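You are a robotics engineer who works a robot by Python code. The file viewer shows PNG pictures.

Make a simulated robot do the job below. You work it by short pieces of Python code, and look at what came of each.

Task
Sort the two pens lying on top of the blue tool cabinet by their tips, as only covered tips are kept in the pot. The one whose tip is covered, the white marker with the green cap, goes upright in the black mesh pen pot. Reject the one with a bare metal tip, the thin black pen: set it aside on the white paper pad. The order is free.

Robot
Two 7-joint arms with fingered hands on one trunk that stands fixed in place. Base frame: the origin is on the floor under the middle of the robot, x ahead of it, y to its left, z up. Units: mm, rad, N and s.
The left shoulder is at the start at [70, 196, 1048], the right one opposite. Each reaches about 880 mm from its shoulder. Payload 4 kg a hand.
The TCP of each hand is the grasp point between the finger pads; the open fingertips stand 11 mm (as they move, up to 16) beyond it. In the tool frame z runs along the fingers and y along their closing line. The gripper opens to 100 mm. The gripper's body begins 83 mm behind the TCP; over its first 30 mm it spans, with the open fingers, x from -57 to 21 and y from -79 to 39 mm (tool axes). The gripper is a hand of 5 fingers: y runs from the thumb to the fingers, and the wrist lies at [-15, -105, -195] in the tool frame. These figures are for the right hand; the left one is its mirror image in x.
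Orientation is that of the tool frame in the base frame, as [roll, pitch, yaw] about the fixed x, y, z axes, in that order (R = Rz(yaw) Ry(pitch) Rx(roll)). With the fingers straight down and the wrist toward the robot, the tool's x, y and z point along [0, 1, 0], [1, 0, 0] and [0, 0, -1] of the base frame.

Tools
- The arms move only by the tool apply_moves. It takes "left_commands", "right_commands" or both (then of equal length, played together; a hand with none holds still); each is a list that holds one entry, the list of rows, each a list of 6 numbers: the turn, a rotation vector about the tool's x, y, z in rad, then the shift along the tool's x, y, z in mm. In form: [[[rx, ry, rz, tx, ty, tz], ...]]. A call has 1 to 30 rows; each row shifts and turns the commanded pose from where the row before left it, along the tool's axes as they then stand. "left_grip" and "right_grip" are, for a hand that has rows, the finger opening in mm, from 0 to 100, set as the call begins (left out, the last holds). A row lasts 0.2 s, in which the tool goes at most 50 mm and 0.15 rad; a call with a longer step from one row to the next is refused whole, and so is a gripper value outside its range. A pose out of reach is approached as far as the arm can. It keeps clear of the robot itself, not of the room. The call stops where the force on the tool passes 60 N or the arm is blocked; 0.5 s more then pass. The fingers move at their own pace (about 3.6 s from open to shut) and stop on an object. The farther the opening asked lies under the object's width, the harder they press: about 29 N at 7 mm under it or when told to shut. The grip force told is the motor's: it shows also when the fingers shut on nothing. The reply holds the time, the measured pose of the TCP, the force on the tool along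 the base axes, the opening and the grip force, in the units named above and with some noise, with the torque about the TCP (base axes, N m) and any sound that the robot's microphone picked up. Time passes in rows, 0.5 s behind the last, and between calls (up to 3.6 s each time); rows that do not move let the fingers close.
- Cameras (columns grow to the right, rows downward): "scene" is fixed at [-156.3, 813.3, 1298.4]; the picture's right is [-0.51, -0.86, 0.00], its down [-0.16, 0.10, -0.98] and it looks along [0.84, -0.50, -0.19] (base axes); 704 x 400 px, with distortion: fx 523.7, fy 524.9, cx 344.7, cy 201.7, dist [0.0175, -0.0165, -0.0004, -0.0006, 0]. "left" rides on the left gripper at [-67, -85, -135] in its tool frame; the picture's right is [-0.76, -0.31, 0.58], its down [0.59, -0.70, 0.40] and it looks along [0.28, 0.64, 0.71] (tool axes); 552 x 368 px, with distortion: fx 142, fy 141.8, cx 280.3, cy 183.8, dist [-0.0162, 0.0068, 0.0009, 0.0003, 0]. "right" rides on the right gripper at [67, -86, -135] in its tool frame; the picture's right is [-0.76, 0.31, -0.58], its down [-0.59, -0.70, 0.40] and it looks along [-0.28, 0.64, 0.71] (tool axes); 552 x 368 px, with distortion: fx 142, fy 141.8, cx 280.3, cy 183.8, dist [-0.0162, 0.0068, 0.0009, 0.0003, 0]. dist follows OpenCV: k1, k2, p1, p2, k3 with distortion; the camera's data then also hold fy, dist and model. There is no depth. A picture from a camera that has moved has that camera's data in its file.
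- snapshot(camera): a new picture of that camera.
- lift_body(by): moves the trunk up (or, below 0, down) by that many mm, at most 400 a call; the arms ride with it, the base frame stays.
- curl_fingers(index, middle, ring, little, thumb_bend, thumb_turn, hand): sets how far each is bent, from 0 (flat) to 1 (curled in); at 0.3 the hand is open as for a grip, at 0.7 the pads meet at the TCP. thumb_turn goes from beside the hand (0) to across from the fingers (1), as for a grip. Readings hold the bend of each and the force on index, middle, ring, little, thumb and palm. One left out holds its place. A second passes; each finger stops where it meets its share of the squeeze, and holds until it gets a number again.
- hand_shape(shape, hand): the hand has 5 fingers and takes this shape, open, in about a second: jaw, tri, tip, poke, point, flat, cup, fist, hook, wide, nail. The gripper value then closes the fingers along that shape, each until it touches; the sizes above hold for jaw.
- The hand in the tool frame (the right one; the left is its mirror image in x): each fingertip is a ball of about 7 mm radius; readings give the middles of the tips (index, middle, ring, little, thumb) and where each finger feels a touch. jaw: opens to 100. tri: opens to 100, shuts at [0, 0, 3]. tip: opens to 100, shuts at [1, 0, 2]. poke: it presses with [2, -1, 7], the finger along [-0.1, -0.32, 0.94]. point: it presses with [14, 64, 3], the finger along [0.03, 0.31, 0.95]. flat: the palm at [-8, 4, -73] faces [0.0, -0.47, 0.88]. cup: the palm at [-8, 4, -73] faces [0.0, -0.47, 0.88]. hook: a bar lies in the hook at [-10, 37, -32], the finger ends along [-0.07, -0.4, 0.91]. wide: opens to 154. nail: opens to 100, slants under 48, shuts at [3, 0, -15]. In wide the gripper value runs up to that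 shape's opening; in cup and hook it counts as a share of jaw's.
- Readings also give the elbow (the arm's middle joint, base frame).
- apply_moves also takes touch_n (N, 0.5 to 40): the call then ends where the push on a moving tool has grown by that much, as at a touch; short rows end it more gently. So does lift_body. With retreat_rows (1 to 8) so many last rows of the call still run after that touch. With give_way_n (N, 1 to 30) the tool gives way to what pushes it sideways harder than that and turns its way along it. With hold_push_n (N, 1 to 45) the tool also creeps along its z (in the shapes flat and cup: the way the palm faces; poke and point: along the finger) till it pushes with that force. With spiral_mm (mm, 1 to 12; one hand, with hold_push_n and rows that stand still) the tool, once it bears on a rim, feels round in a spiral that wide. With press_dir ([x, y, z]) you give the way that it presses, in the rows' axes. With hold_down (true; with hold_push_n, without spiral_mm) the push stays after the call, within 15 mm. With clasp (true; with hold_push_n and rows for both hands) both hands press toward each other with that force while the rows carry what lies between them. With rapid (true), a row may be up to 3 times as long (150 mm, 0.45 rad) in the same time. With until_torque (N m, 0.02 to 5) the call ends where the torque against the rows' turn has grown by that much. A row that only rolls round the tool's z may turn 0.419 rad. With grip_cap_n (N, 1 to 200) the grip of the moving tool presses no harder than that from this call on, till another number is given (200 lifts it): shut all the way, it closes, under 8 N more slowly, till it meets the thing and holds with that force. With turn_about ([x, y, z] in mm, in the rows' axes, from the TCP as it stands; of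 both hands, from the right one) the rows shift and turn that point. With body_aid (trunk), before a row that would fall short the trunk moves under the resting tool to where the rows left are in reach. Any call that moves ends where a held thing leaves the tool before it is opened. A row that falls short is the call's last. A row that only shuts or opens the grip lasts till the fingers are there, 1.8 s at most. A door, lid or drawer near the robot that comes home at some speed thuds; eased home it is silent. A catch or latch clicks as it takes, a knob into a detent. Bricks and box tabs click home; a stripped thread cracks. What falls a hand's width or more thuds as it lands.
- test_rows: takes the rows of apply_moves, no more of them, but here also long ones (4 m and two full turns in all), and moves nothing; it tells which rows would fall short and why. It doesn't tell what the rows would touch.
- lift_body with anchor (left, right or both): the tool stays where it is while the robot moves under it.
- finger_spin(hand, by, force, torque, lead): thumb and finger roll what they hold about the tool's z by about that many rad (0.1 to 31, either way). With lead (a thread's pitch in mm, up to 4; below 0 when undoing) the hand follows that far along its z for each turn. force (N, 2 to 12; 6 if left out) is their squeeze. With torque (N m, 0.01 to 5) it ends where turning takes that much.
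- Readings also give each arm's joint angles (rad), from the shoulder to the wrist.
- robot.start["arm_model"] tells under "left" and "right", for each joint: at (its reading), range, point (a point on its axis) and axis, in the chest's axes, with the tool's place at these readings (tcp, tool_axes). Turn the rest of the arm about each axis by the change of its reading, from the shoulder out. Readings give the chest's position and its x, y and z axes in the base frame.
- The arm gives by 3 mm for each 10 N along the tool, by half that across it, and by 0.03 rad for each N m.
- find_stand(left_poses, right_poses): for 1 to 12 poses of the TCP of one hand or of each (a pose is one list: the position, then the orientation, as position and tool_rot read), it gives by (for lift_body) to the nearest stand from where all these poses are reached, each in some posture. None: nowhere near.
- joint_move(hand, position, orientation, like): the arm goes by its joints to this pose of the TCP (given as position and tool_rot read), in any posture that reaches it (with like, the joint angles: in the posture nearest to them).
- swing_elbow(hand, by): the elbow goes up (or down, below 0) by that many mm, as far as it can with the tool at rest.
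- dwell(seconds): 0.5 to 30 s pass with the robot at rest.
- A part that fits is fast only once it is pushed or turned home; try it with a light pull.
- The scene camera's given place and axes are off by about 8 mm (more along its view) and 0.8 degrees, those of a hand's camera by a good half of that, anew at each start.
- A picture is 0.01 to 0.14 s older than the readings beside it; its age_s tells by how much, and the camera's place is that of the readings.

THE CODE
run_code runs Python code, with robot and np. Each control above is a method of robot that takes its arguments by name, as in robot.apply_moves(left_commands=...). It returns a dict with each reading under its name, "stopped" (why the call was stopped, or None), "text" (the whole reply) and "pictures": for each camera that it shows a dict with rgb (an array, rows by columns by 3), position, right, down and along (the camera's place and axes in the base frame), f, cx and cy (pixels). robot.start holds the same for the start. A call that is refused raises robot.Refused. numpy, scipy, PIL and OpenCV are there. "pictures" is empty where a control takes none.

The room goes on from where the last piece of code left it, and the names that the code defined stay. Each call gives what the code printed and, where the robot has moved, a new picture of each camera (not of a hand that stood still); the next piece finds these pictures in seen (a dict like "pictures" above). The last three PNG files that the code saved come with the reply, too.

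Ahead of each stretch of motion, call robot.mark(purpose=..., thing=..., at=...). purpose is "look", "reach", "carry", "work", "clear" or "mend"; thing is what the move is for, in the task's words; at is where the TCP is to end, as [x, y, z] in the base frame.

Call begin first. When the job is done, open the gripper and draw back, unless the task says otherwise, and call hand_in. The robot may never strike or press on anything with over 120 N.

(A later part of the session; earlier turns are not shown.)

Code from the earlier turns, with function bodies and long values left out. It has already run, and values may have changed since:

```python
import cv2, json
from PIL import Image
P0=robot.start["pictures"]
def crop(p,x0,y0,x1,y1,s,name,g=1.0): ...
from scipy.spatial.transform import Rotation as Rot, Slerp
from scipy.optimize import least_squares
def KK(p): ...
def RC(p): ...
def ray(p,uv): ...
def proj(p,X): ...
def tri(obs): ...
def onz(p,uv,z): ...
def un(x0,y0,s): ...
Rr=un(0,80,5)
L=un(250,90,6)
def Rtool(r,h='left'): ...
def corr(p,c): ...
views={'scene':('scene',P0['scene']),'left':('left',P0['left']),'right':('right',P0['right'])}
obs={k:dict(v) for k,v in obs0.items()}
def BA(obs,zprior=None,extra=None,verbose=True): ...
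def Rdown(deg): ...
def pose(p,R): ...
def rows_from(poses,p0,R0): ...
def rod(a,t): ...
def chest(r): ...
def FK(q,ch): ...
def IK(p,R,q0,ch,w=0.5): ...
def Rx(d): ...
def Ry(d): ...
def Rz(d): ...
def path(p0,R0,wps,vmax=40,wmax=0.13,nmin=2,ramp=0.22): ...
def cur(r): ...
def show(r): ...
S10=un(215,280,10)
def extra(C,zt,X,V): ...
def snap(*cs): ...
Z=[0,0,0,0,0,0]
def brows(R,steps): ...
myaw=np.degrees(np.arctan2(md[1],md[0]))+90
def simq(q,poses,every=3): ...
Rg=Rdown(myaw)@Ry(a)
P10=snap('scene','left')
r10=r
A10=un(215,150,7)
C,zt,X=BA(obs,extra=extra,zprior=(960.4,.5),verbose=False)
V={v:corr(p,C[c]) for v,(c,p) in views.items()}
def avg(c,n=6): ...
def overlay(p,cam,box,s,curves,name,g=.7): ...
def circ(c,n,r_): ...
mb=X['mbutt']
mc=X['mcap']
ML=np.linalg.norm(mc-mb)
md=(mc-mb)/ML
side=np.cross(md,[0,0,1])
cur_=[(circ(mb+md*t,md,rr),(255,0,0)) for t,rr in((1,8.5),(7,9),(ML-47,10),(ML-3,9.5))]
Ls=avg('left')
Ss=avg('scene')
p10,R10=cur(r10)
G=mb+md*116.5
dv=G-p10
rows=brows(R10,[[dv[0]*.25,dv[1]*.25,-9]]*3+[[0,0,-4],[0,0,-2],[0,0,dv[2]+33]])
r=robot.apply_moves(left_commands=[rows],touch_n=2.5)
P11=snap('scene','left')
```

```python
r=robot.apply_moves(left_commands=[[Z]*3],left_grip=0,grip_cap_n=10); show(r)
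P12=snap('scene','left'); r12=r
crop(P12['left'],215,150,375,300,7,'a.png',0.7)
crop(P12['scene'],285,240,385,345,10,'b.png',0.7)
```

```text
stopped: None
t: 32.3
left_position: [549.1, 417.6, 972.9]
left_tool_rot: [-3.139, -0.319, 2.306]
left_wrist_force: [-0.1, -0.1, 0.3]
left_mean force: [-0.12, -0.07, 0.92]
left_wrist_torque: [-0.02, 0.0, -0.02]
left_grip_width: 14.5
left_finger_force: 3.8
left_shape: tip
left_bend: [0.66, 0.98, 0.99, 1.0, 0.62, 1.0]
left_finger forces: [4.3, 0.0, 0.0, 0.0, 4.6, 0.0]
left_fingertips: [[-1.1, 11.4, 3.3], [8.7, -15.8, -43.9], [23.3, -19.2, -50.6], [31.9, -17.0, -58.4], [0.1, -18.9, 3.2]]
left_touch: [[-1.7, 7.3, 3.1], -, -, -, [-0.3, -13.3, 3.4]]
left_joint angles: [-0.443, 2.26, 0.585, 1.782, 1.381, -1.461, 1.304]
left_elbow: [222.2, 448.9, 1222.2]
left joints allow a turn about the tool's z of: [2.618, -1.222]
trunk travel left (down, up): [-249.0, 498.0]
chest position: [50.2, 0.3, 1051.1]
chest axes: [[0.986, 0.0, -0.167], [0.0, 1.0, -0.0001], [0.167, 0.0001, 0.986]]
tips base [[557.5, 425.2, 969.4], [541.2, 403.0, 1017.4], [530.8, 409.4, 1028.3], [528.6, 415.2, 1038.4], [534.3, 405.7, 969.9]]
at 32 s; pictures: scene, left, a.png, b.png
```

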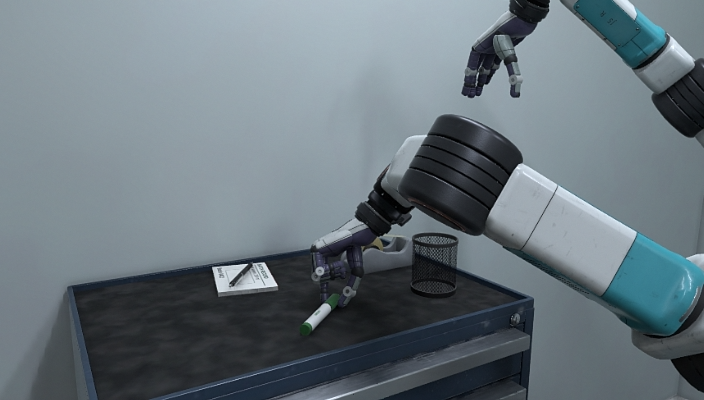

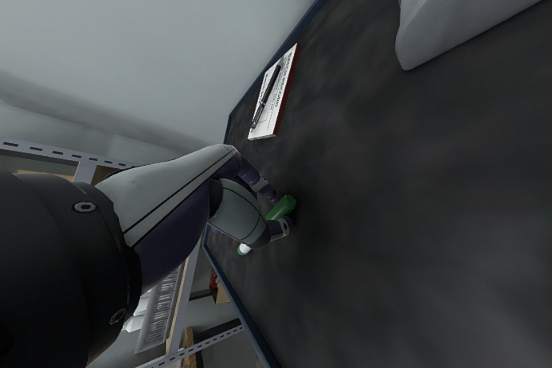

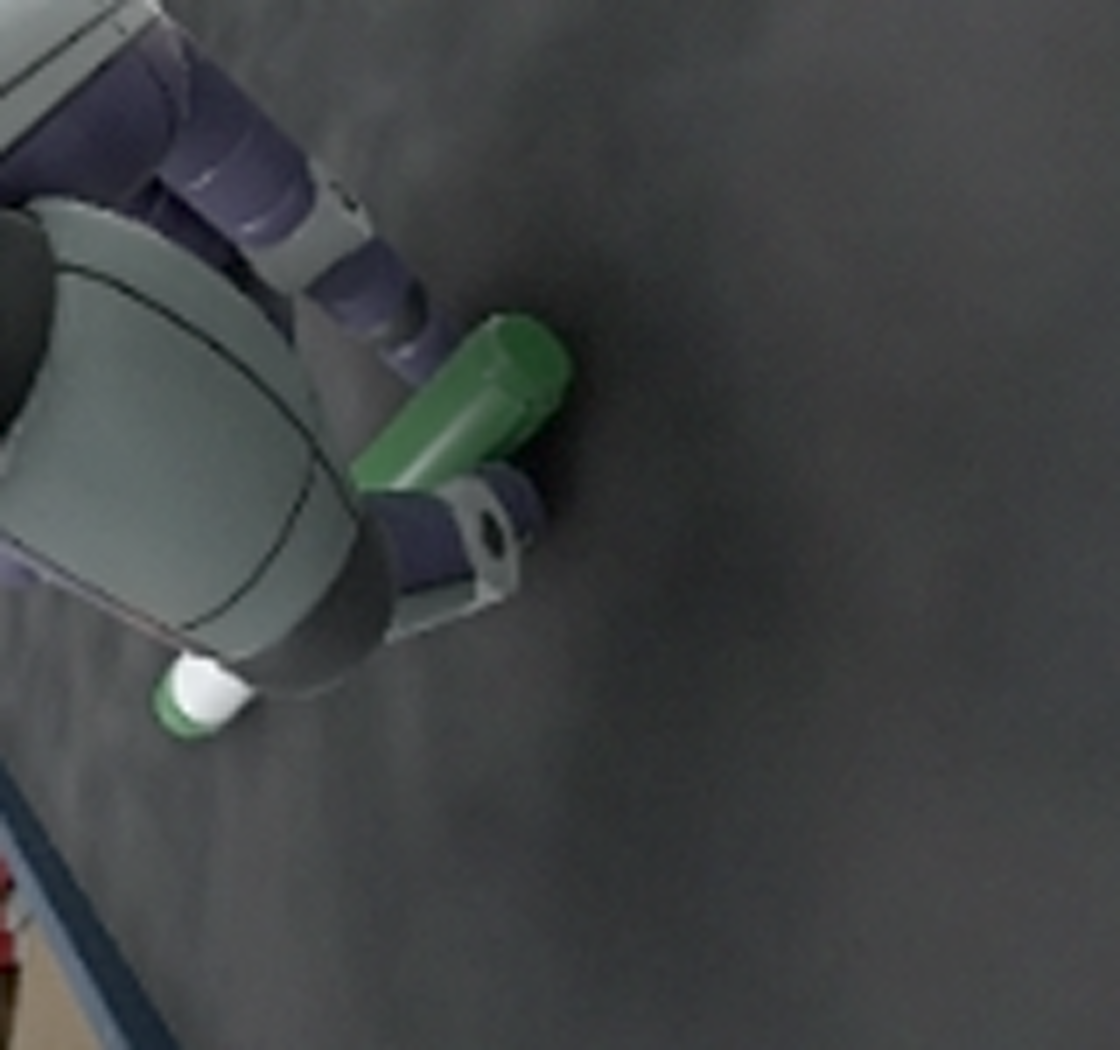

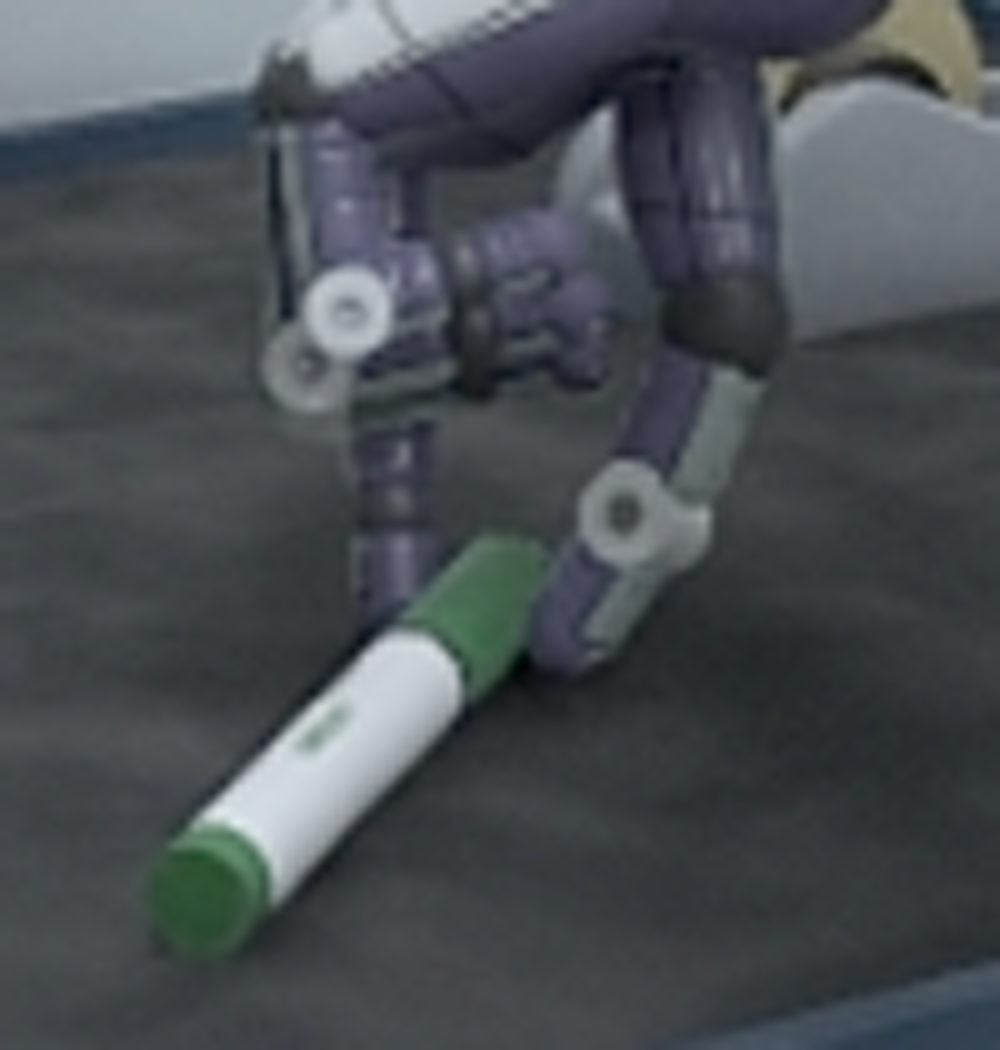

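```python
p12,R12=cur(r12)
robot.mark(purpose='carry',thing='white marker with the green cap',at=[515,238,1080])
r=robot.apply_moves(left_commands=[brows(R12,[[0,0,4],[0,0,8],[0,0,10],[0,0,10],[0,0,8]])]); show(r)
P13=snap('scene','left'); r13=r
crop(P13['left'],215,150,375,300,7,'a.png',0.7)
crop(P13['scene'],285,230,385,345,10,'b.png',0.7)
```

```text
stopped: None
t: 33.7
left_position: [550.0, 417.3, 1012.0]
left_tool_rot: [-3.139, -0.319, 2.308]
left_wrist_force: [0.7, -0.2, -0.3]
left_wrist_torque: [-0.01, -0.02, -0.04]
left_grip_width: 14.6
left_finger_force: 4.2
left_shape: tip
left_bend: [0.66, 0.99, 1.0, 1.0, 0.62, 1.0]
left_finger forces: [4.4, 0.1, 0.1, 0.1, 4.4, 0.1]
left_fingertips: [[-1.1, 11.4, 3.3], [8.6, -14.6, -45.2], [23.3, -18.7, -51.5], [31.9, -17.0, -58.4], [0.1, -18.9, 3.2]]
left_touch: [[-0.6, 7.1, 3.2], -, -, -, [0.0, -13.1, 2.6]]
left_joint angles: [-0.391, 2.281, 0.607, 1.73, 1.435, -1.503, 1.229]
left_elbow: [213.1, 443.9, 1236.6]
left joints allow a turn about the tool's z of: [2.443, -1.047]
trunk travel left (down, up): [-249.0, 498.0]
chest position: [50.3, 0.3, 1051.1]
chest axes: [[0.9859, 0.0, -0.1671], [0.0, 1.0, -0.0002], [0.1671, 0.0002, 0.9859]]
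tips base [[558.4, 425.0, 1008.5], [543.3, 403.1, 1057.7], [532.2, 409.2, 1068.3], [529.5, 414.8, 1077.5], [535.3, 405.4, 1009.0]]
at 34 s; pictures: scene, left, a.png, b.png
```

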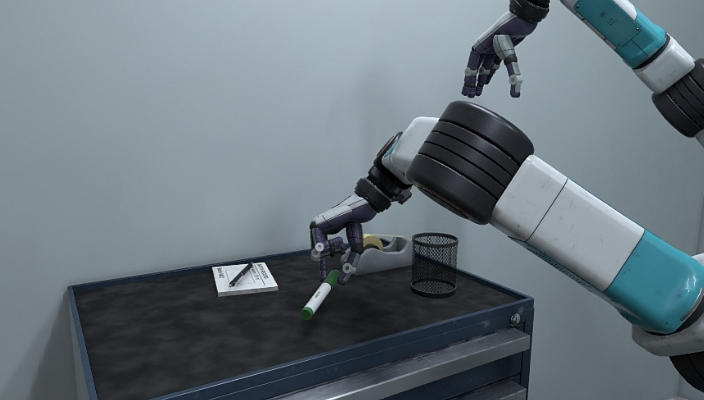

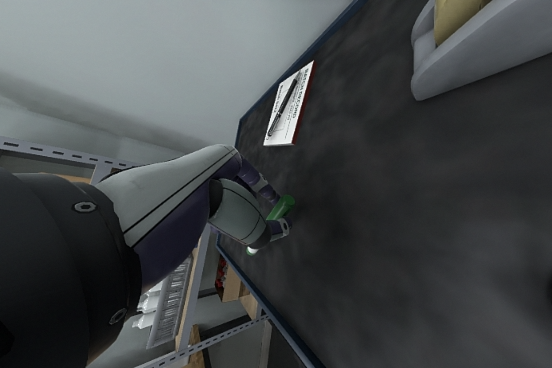

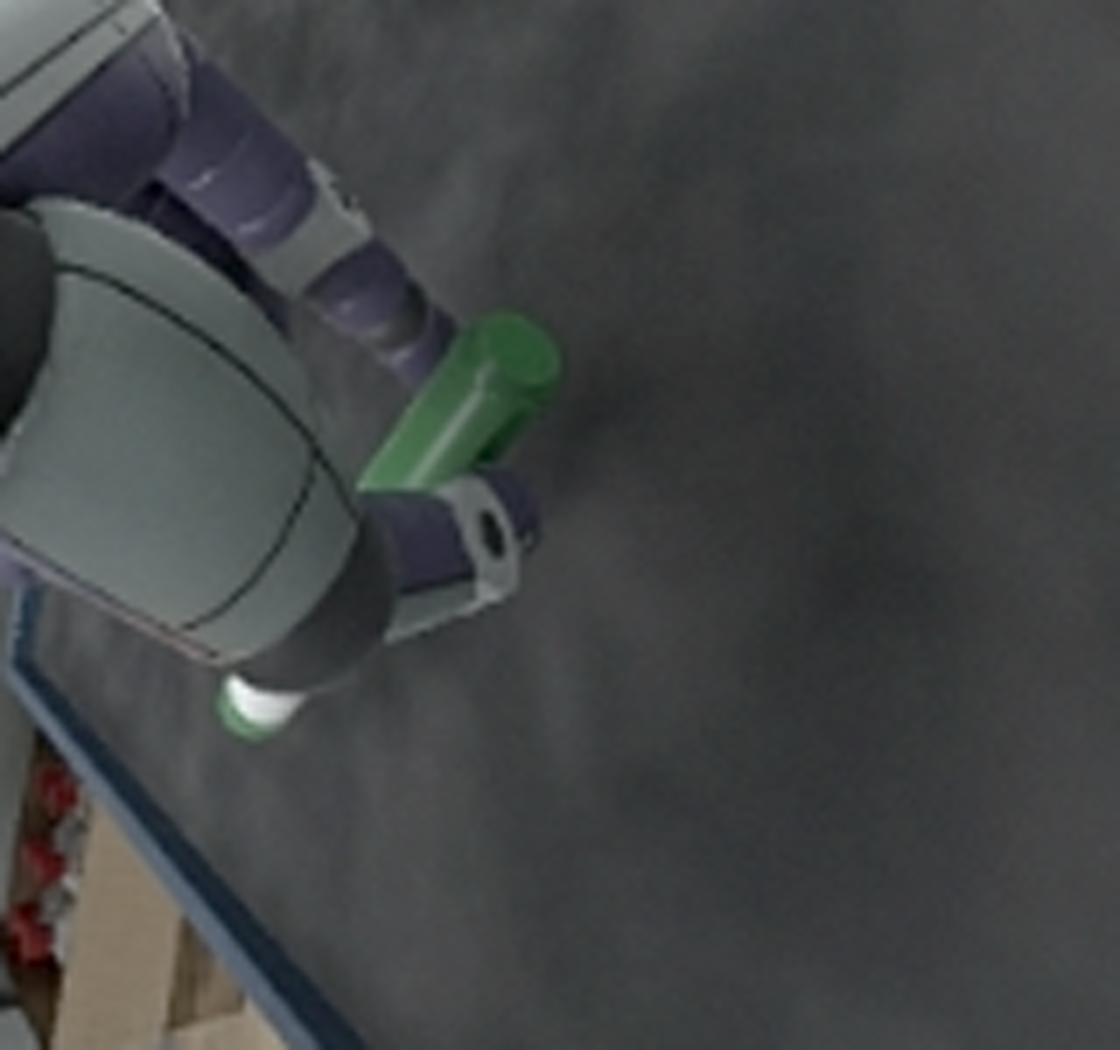

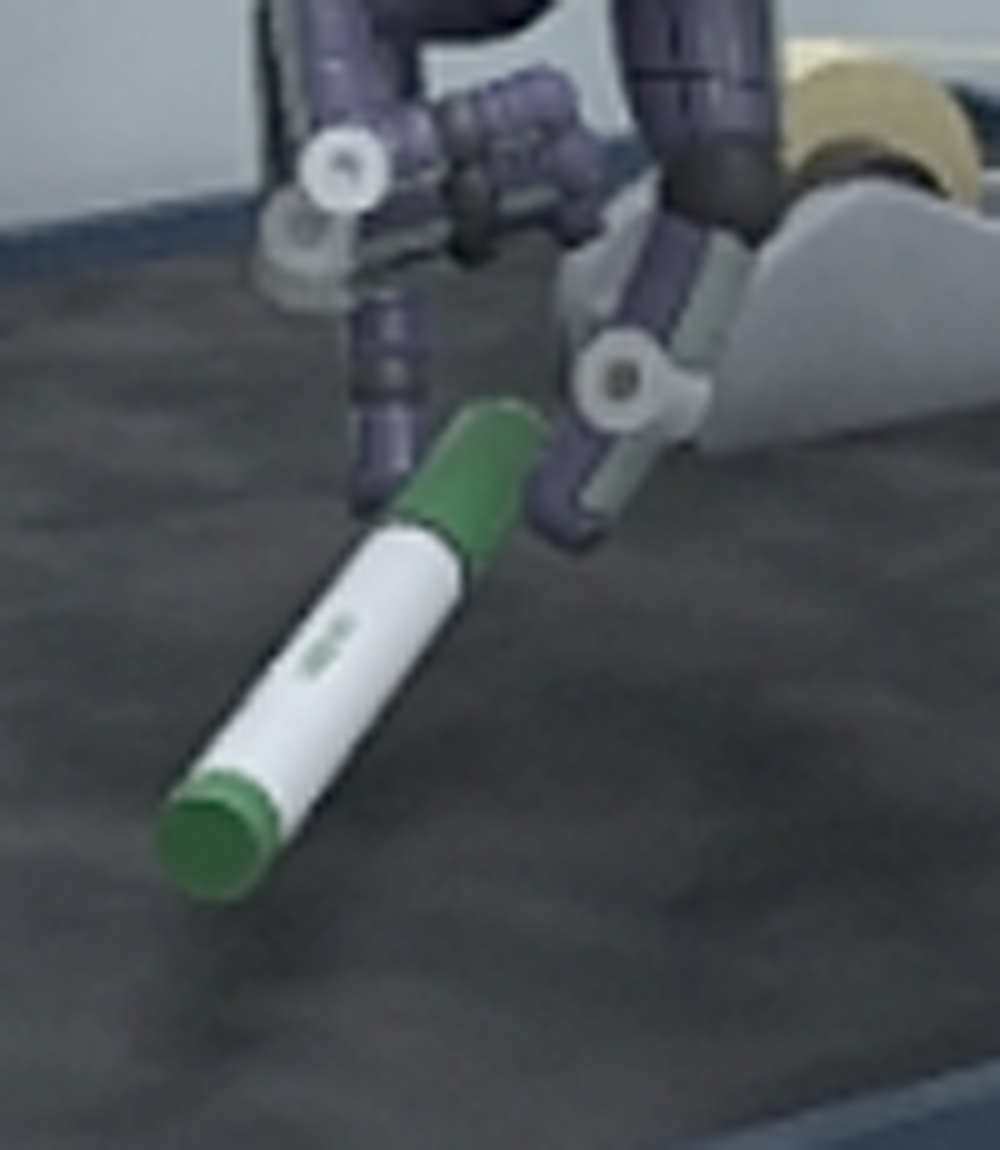

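```python
p13,R13=cur(r13); B13=un(285,230,10)
def marker_in_hand(r,P,ob):
    p,R=cur(r); out={}
    for k,o in ob.items():
        Xk,e=tri([(corr(P[c],C[c]),uv) for c,uv in o.items()]); out[k]=(Xk-p)@R; print(k,Xk.round(1),e,'tool',out[k].round(1))
    u=out['butt']-out['cap']; print('len',np.linalg.norm(u)); u/=np.linalg.norm(u); print('u',u,'a',np.degrees(np.arctan2(u[2],u[0])),'base',R@u); return out,u
mh,u=marker_in_hand(r13,P13,dict(butt=dict(scene=B13(212,850),left=A10(250,708)),cap=dict(scene=B13(508,440),left=A10(523,346))))
# pot ring fit
Sc=un(395,220,12)
rim={'scene':[Sc(215,225),Sc(330,178),Sc(480,168),Sc(640,182),Sc(750,245),Sc(650,297),Sc(490,310),Sc(330,292)],
     'right':[Rr(768,695),Rr(800,622),Rr(885,588),Rr(960,615),Rr(984,672),Rr(950,748),Rr(860,790),Rr(795,763)],
     'left':[L(585,307),L(615,256),L(690,229),L(742,243),L(754,275),L(725,324),L(650,353),L(600,340)]}
def fr(x):
    r_=[]
    for v,pts in rim.items():
        t=np.linspace(0,2*np.pi,1500); c=proj(V[v],np.c_[x[0]+x[3]*np.cos(t),x[1]+x[3]*np.sin(t),x[2]+0*t])
        for uv in pts: r_.append(cv2.pointPolygonTest(c.astype(np.float32),(float(uv[0]),float(uv[1])),True))
    return np.array(r_)
s=least_squares(fr,[522,220,1056,40],diff_step=1e-3); print(s.x,s.fun.round(1)); potx=s.x
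Rs=avg('right')
cv_=[(circ(np.r_[potx[:2],z],[0,0,1],potx[3]),(255,0,0)) for z in (potx[2],961)]
overlay(P13['scene'],'scene',(395,220,475,305),10,cv_,'a.png');overlay(P0['right'],'right',(135,180,215,255),10,cv_,'b.png');overlay(P0['left'],'left',(335,115,395,175),12,cv_,'c.png')
```

```text
butt [471.4 502.6 993.7] [0.5, 0.5] tool [104.4  -0.7  53.8]
cap [ 562.8  401.6 1010.6] [0.3, 0.3] tool [-19.7  -1.1  -5. ]
len 137.2740261415688
u [0.904 0.002 0.428] a 25.343887610664037 base [-0.666  0.735 -0.123]
[ 524.323  218.076 1054.561   41.115] [-0.6  0.1 -0.1 -0.3  2.   1.1  0.2 -0.2  1.3 -0.1 -0.8  0.   0.9 -0.6 -2.9 -1.1 -0.1 -0.4 -0.   0.3  1.   1.1  0.9  0.4]
at 34 s; pictures: a.png, b.png, c.png
```

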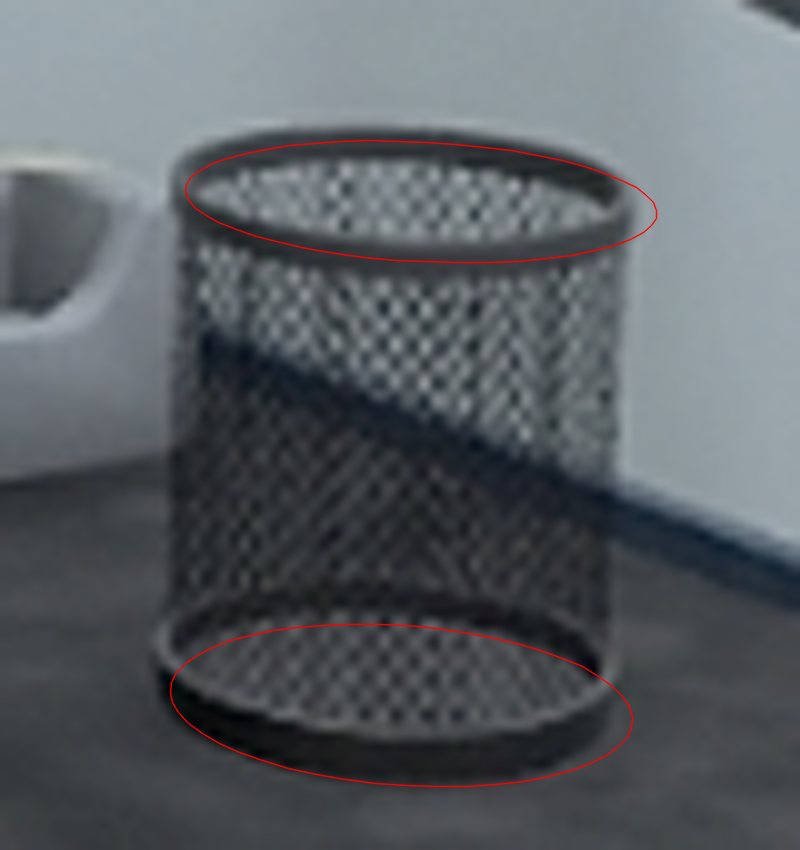

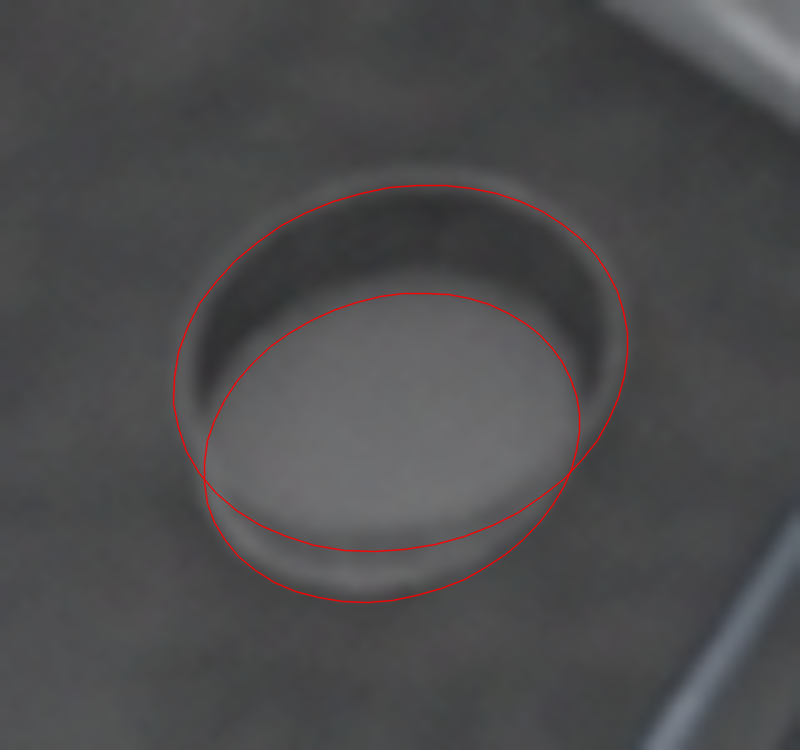

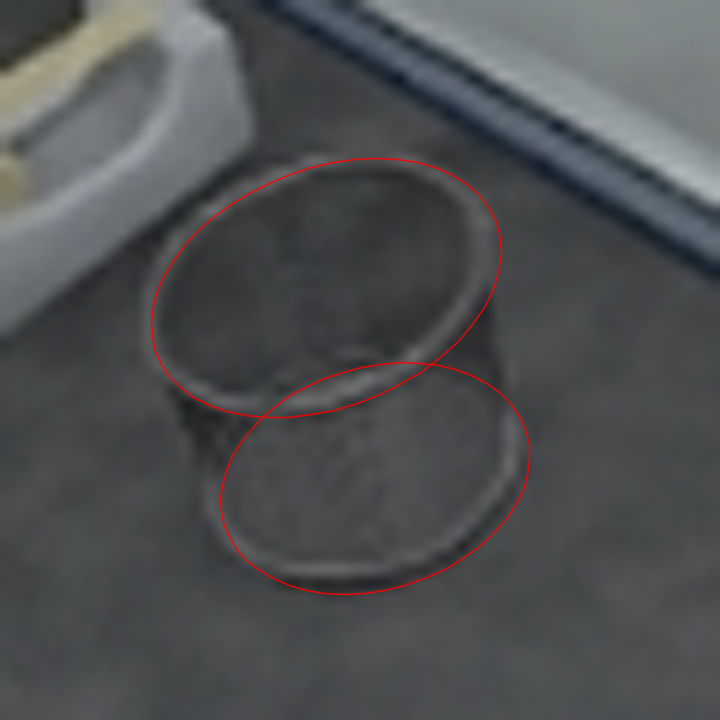

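```python
pot=np.array([526,221,960.4]); q13=np.array(r13['left_joint angles'])
dl=-24
Ri=Rz(dl)@Rdown(myaw)@Ry(30-90)
hd=Ri[:,2].copy();hd[2]=0;hd/=np.linalg.norm(hd); print(hd)
Tin=pot-hd*8+[0,0,238]
sl=Slerp([0,1],Rot.from_matrix([R13,Ri]))
rows,poses=path(p13,R13,[([546,395,1105],sl(.3).as_matrix()),([535,315,1186],sl(.7).as_matrix()),(Tin,Ri)],vmax=28,wmax=.11)
print(len(rows),robot.test_rows(left_commands=[rows])['text'])
print(robot.test_rows(left_commands=[rows+rows_from([(pot-hd*28+[0,0,118],Ri@Ry(-10))],Tin,Ri)])['text'])
def potclear(P):
    P=np.atleast_2d(P);h=np.maximum(np.linalg.norm(P[:,:2]-pot[:2],axis=1)-42,0);v=np.maximum(P[:,2]-1058,0);return np.hypot(h,v)
for p,R in poses: print(p.round(),potclear([p+R@mh['butt'],p-[0,0,119],p+R@[-67,-85,-135],p+R@[0,-40,-15]]).round(),(p+R@mh['butt'])[2].round())
simq(q13,poses)
```

```text
[ 0.32  -0.947  0.   ]
17 every row is in reach
left fingertips at the last pose, as now bent (base frame): [[535.0, 229.0, 1197.0], [494.0, 264.0, 1213.0], [486.0, 275.0, 1204.0], [485.0, 286.0, 1200.0], [505.0, 220.0, 1196.0]]
every row is in reach
left fingertips at the last pose, as now bent (base frame): [[529.0, 248.0, 1078.0], [488.0, 285.0, 1085.0], [480.0, 294.0, 1074.0], [479.0, 305.0, 1068.0], [499.0, 238.0, 1077.0]]
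[ 550.  417. 1016.] [245. 156.  72. 124.] 996.0
[ 550.  416. 1026.] [243. 154.  87. 124.] 1002.0
[ 549.  413. 1044.] [240. 152. 111. 123.] 1011.0
[ 548.  408. 1066.] [233. 147. 143. 122.] 1023.0
[ 547.  402. 1088.] [223. 140. 174. 125.] 1034.0
[ 546.  394. 1108.] [211. 132. 202. 129.] 1044.0
[ 544.  383. 1127.] [196. 121. 227. 134.] 1053.0
[ 542.  369. 1146.] [176. 107. 249. 139.] 1063.0
[ 540.  353. 1163.] [153.  91. 268. 145.] 1072.0
[ 538.  336. 1176.] [129.  73. 282. 149.] 1078.0
[ 535.  318. 1185.] [103.  56. 289. 151.] 1081.0
[ 533.  299. 1190.] [ 76.  38. 291. 150.] 1081.0
[ 530.  278. 1194.] [ 48.  23. 290. 150.] 1081.0
[ 527.  257. 1197.] [ 26.  20. 287. 149.] 1081.0
[ 525.  242. 1198.] [ 23.  21. 283. 149.] 1081.0
[ 524.  232. 1198.] [ 23.  21. 280. 148.] 1081.0
[ 523.  229. 1198.] [ 23.  21. 279. 148.] 1081.0
   [ 550.  417. 1016.] [-0.39  2.27  0.61  1.73  1.44 -1.5   1.22] elb [ 214.  447. 1236.] wr [ 502.  314. 1207.] 0.0
   [ 548.  408. 1066.] [-0.29  2.18  0.69  1.69  1.54 -1.47  1.13] elb [ 184.  466. 1230.] wr [ 476.  344. 1266.] 0.0
   [ 544.  383. 1127.] [-0.21  2.08  0.8   1.65  1.69 -1.41  1.08] elb [ 157.  485. 1214.] wr [ 437.  379. 1322.] 0.0
   [ 538.  336. 1176.] [-0.17  2.    0.9   1.68  1.84 -1.29  1.14] elb [ 143.  497. 1199.] wr [ 404.  390. 1345.] 0.0
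   [ 530.  278. 1194.] [-0.18  1.89  0.95  1.83  1.9  -1.06  1.28] elb [ 131.  513. 1168.] wr [ 379.  383. 1319.] 0.0
   [ 524.  232. 1198.] [-0.21  1.83  0.96  1.97  1.87 -0.84  1.41] elb [ 127.  521. 1149.] wr [ 368.  364. 1286.] 0.0
   [ 523.  229. 1198.] [-0.21  1.83  0.96  1.98  1.87 -0.82  1.43] elb [ 127.  521. 1147.] wr [ 367.  362. 1283.] 0.0
at 34 s; pictures: scene
```

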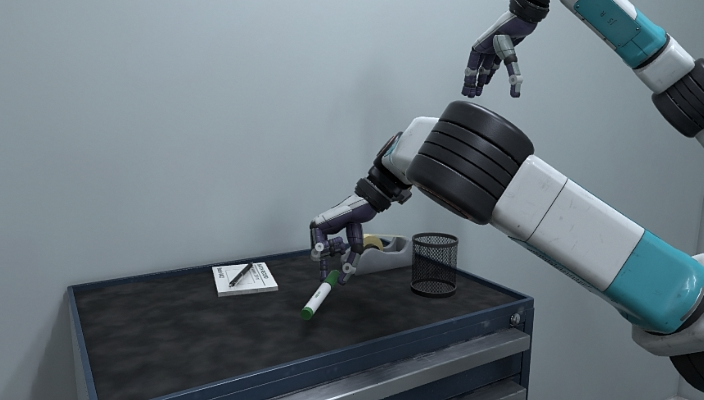

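```python
robot.mark(purpose='carry',thing='white marker with the green cap',at=[518,245,1080])
r=robot.apply_moves(left_commands=[rows]); show(r)
P14=snap('scene','left','right'); r14=r
crop(P14['left'],170,150,350,330,6,'a.png',0.7)
crop(P14['scene'],370,100,520,310,6,'b.png',0.7)
crop(P14['right'],60,120,240,270,6,'c.png',0.7)
```

```text
stopped: None
t: 37.6
left_position: [523.2, 226.7, 1199.2]
left_tool_rot: [3.132, 1.045, 1.891]
left_wrist_force: [-1.6, 0.3, -0.5]
left_wrist_torque: [0.0, -0.01, 0.02]
left_grip_width: 14.6
left_finger_force: 4.4
left_shape: tip
left_bend: [0.66, 0.99, 1.0, 1.0, 0.62, 1.0]
left_finger forces: [4.2, 0.0, 0.0, 0.1, 4.3, 0.1]
left_fingertips: [[-1.1, 11.4, 3.3], [8.6, -14.6, -45.2], [23.3, -18.7, -51.5], [31.9, -17.0, -58.4], [0.1, -18.9, 3.2]]
left_touch: [[-0.7, 7.7, 2.4], -, -, -, [0.1, -12.9, 3.3]]
left_joint angles: [-0.188, 1.836, 0.942, 1.988, 1.861, -0.817, 1.436]
left_elbow: [128.6, 518.0, 1145.8]
left joints allow a turn about the tool's z of: [0.698, -2.269]
trunk travel left (down, up): [-249.0, 498.0]
chest position: [50.1, -0.9, 1051.3]
chest axes: [[0.986, 0.0, -0.1665], [0.0, 1.0, -0.0002], [0.1665, 0.0002, 0.986]]
tips base [[535.1, 227.2, 1198.6], [495.3, 263.1, 1214.4], [487.3, 273.9, 1204.8], [485.6, 284.2, 1200.8], [506.2, 218.0, 1197.4]]
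at 38 s; pictures: scene, left, a.png, b.png, c.png
```

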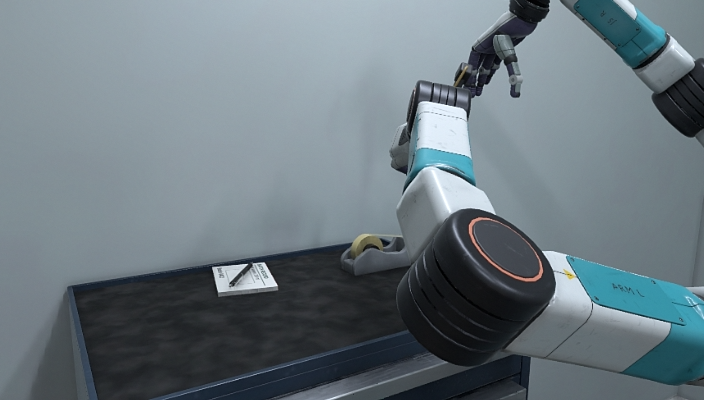

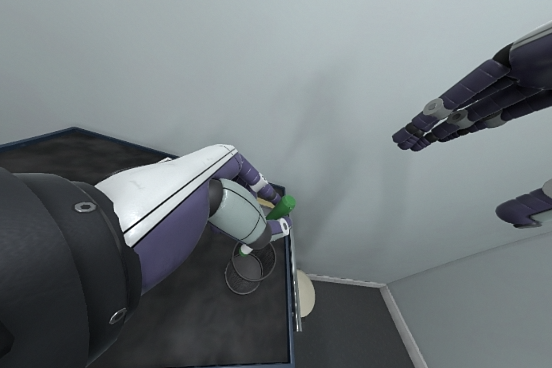

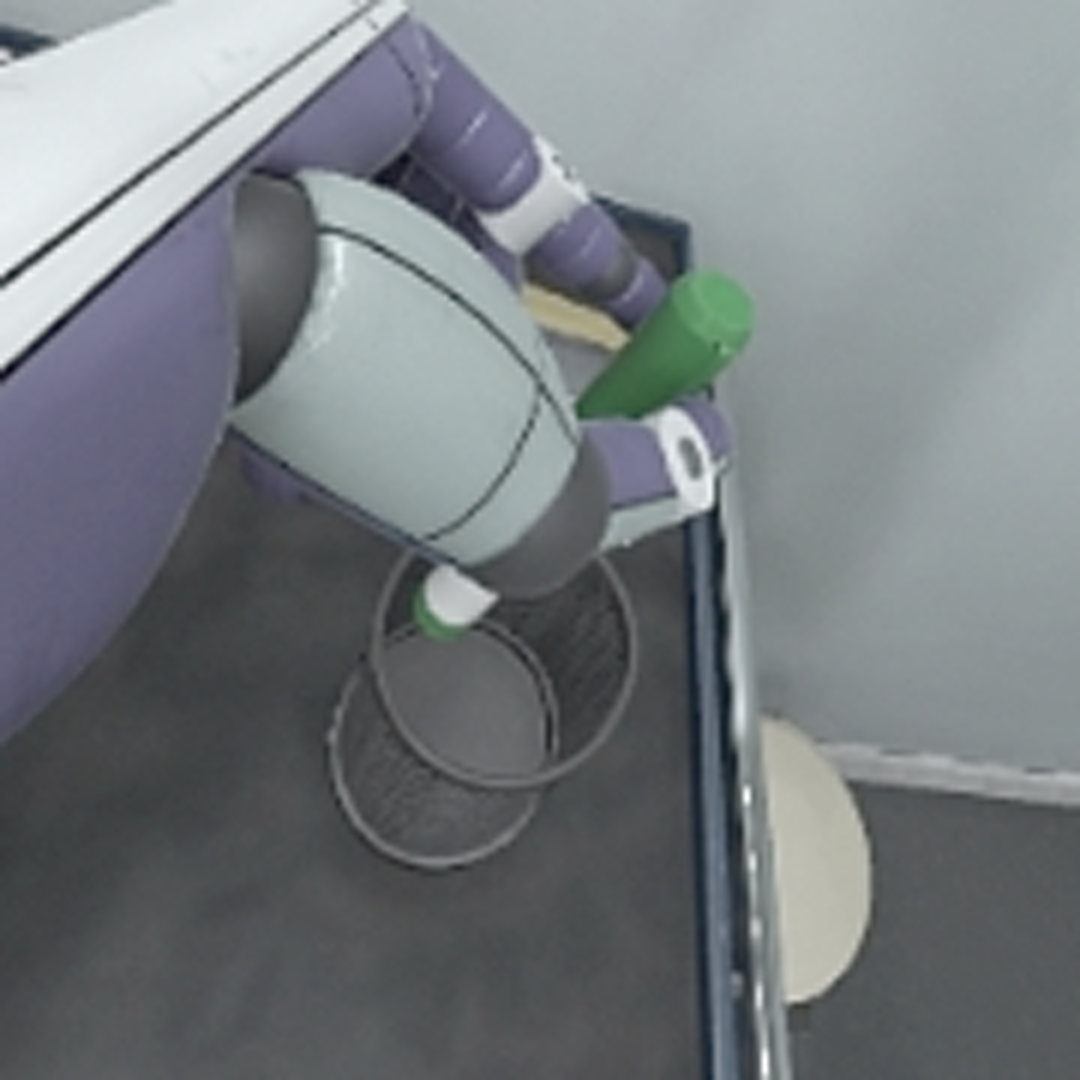

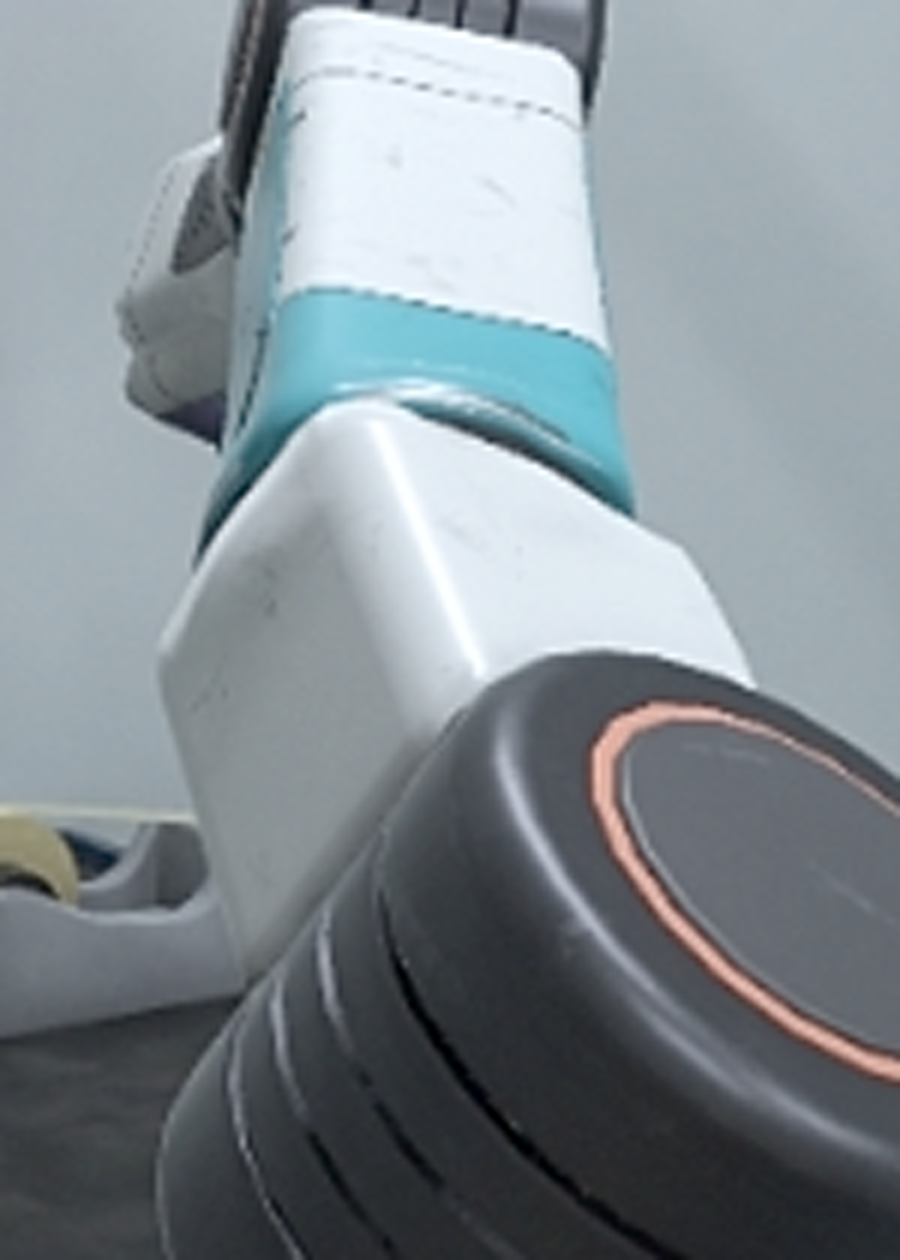

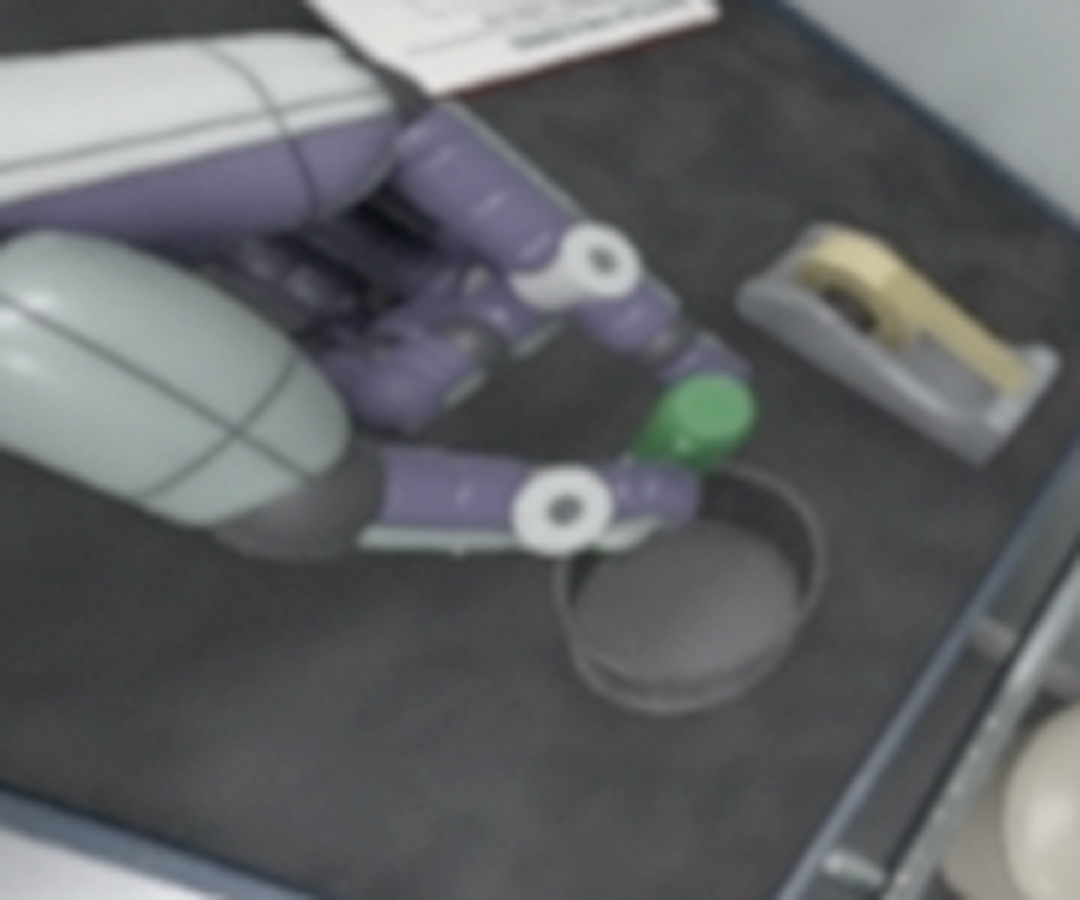

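```python
p14,R14=cur(r14); A14=un(170,150,6); v=corr(P14['left'],C['left'])
def fitc(pts):
    P=np.array(pts)[:,:2]; s=np.linalg.lstsq(np.c_[2*P,np.ones(len(P))],(P**2).sum(1),rcond=None)[0]; rr=np.sqrt(s[2]+s[0]**2+s[1]**2); return s[:2],rr,(np.linalg.norm(P-s[:2],axis=1)-rr).round(1)
top=[(413,553),(383,605),(377,665),(405,735),(460,775),(520,785),(580,760),(622,705),(634,650),(622,590),(603,558)]
bot=[(362,665),(333,735),(343,800),(385,848),(440,864),(497,847),(535,803),(554,720),(535,660),(490,622)]
for z in (1054,1057,1060): print(z,fitc([onz(v,A14(*t),z) for t in top]), fitc([onz(V['scene'],t,z) for t in rim['scene']])[:2])
print(fitc([onz(v,A14(*t),968) for t in bot]))
def butt_in_hand(r,P,uv):
    p,R=cur(r);o,d=ray(corr(P['left'],C['left']),uv);o=(o-p)@R;d=d@R;g=np.array([-.8,-1,3.7]);t=np.linspace(200,330,1301);pts=o+t[:,None]*d
    b=pts[np.argmin(abs(np.linalg.norm(pts-g,axis=1)-116.4))];u=(b-g)/116.4;return b,u
b,u=butt_in_hand(r14,P14,A14(441,611)); print(b,u,np.degrees(np.arctan2(u[2],u[0])),'base',p14+R14@b,R14@u)
cp,e=tri([(v,A14(719,303)),(corr(P14['right'],C['right']),un(60,120,6)(716,405))]); print(cp,e,(cp-p14)@R14)
```

```text
1054 (array([525.031, 219.125]), np.float64(40.23611155103736), array([-0.4, -0.2,  0.2,  0.4, -0.1,  0.2, -0.1, -0.4, -0.1,  0.1,  0.4])) (array([528.728, 217.878]), np.float64(40.10971915772034))
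1057 (array([523.756, 219.754]), np.float64(39.78704942241008), array([-0.4, -0.2,  0.2,  0.4, -0.1,  0.2, -0.1, -0.4, -0.1,  0.1,  0.4])) (array([520.105, 225.253]), np.float64(39.6132100858337))
1060 (array([522.481, 220.383]), np.float64(39.337987293790036), array([-0.4, -0.2,  0.2,  0.4, -0.1,  0.2, -0.1, -0.4, -0.1,  0.1,  0.4])) (array([511.481, 232.628]), np.float64(39.11670101394276))
(array([524.557, 220.038]), np.float64(40.63856158886143), array([-0.5,  0.2,  0.1, -0.3,  0.1,  0.6, -0.3, -0.6,  0.1,  0.5]))
[109.809  -2.108  40.032] [ 0.95  -0.01   0.312] 18.184065828821822 base [ 515.12   245.589 1084.122] [-0.071  0.194 -0.979]
[ 523.673  221.001 1215.111] [0.8, 0.8] [-16.551  -1.314  -3.191]
at 38 s; pictures: none, as the robot has not moved
```

```python
pot=np.array([524.3,220,0]); 
def at(off,z,rot):
    R=R14@Ry(-rot); return (pot+hd*off+[0,0,z]-R@b,R)
wps=[at(-11,1064,8),at(-7,1020,16),at(-6,974,23.5)]
rows,poses=path(p14,R14,wps,vmax=17,wmax=.08)
for p,R in poses:
    B_=p+R@b;U=R@u; rimp=B_+U*((1056-B_[2])/U[2]); print(p.round(),B_.round(),'r butt',np.linalg.norm((B_-pot)[:2]).round(1),'r at rim',np.linalg.norm((rimp-pot)[:2]).round(1),'lean',np.degrees(np.arcsin(U@hd)).round(1))
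print(len(rows),robot.test_rows(left_commands=[rows+brows(poses[-1][1],[[0,0,-12],list(-hd*50+[0,0,70])])])['text'])
simq(np.array(r14['left_joint angles']),poses)
```

```text
[ 523.  227. 1198.] [ 516.  244. 1082.] r butt 25.5 r at rim 30.6 lean -11.1
[ 524.  227. 1193.] [ 518.  239. 1076.] r butt 20.4 r at rim 23.5 lean -8.6
[ 524.  227. 1183.] [ 520.  232. 1066.] r butt 12.7 r at rim 13.6 lean -4.8
[ 523.  228. 1171.] [ 522.  228. 1054.] r butt 8.3 r at rim 8.3 lean -1.9
[ 522.  232. 1157.] [ 522.  227. 1040.] r butt 7.4 r at rim 7.6 lean 0.6
[ 520.  237. 1141.] [ 522.  227. 1025.] r butt 7.3 r at rim 9.0 lean 3.2
[ 519.  241. 1127.] [ 522.  226. 1011.] r butt 6.7 r at rim 11.0 lean 5.5
[ 517.  245. 1113.] [522. 226. 998.] r butt 6.4 r at rim 14.2 lean 7.7
[ 516.  249. 1099.] [522. 226. 985.] r butt 6.1 r at rim 18.4 lean 9.8
[ 515.  251. 1091.] [522. 226. 977.] r butt 6.0 r at rim 21.6 lean 11.1
[ 515.  252. 1088.] [522. 226. 974.] r butt 6.0 r at rim 22.8 lean 11.6
11 every row is in reach
left fingertips at the last pose, as now bent (base frame): [[511.0, 301.0, 1145.0], [469.0, 339.0, 1141.0], [463.0, 345.0, 1127.0], [462.0, 354.0, 1119.0], [481.0, 292.0, 1144.0]]
   [ 523.  227. 1198.] [-0.19  1.83  0.94  1.99  1.86 -0.8   1.44] elb [ 126.  521. 1147.] wr [ 366.  360. 1279.] 0.0
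   [ 523.  228. 1171.] [-0.24  1.7   0.9   2.09  1.77 -0.63  1.52] elb [ 114.  533. 1106.] wr [ 363.  372. 1224.] 0.0
   [ 519.  241. 1127.] [-0.3   1.55  0.83  2.17  1.7  -0.48  1.5 ] elb [  95.  539. 1053.] wr [ 357.  390. 1155.] 0.0
   [ 515.  251. 1091.] [-0.35  1.44  0.76  2.2   1.71 -0.35  1.4 ] elb [  77.  539. 1018.] wr [ 353.  402. 1099.] 0.0
   [ 515.  252. 1088.] [-0.36  1.43  0.75  2.2   1.72 -0.34  1.39] elb [  76.  539. 1016.] wr [ 353.  403. 1095.] 0.0
at 38 s; pictures: scene
```

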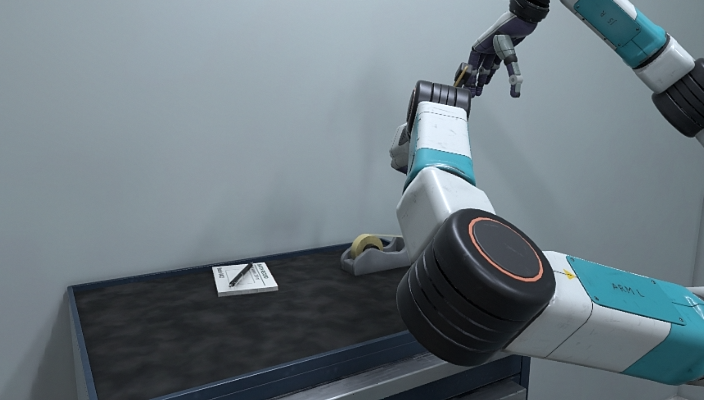

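```python
robot.mark(purpose='carry',thing='white marker with the green cap',at=[515,252,1079])
r=robot.apply_moves(left_commands=[rows]); show(r)
P15=snap('scene','left','right'); r15=r
crop(P15['left'],170,140,350,310,6,'a.png',0.7)
crop(P15['right'],60,120,240,270,6,'c.png',0.7)
p15,R15=cur(r); print(p15+R15@b)
```

```text
stopped: None
t: 40.2
left_position: [516.1, 252.7, 1086.0]
left_tool_rot: [3.078, 1.453, 1.834]
left_wrist_force: [-0.4, 0.5, -0.2]
left_wrist_torque: [0.01, 0.02, 0.0]
left_grip_width: 14.6
left_finger_force: 5.0
left_shape: tip
left_bend: [0.66, 0.99, 1.0, 1.0, 0.62, 1.0]
left_finger forces: [4.4, 0.0, 0.1, 0.1, 4.3, 0.0]
left_fingertips: [[-1.1, 11.4, 3.3], [8.6, -14.6, -45.2], [23.3, -18.7, -51.5], [31.9, -17.0, -58.4], [0.1, -18.9, 3.2]]
left_touch: [[-1.1, 8.0, 3.0], -, -, -, [0.3, -13.1, 3.0]]
left_joint angles: [-0.408, 1.442, 0.798, 2.201, 1.747, -0.332, 1.361]
left_elbow: [76.9, 536.2, 1018.8]
left joints allow a turn about the tool's z of: [0.175, -2.618]
trunk travel left (down, up): [-249.0, 498.0]
chest position: [50.5, -0.8, 1051.0]
chest axes: [[0.9859, -0.0001, -0.1672], [0.0, 1.0, -0.0003], [0.1672, 0.0003, 0.9859]]
tips base [[528.0, 253.1, 1086.8], [487.6, 291.5, 1082.7], [481.2, 297.8, 1068.8], [480.4, 305.8, 1061.0], [499.2, 243.6, 1085.4]]
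[523.525 226.839 972.241]
at 40 s; pictures: scene, left, a.png, c.png
```

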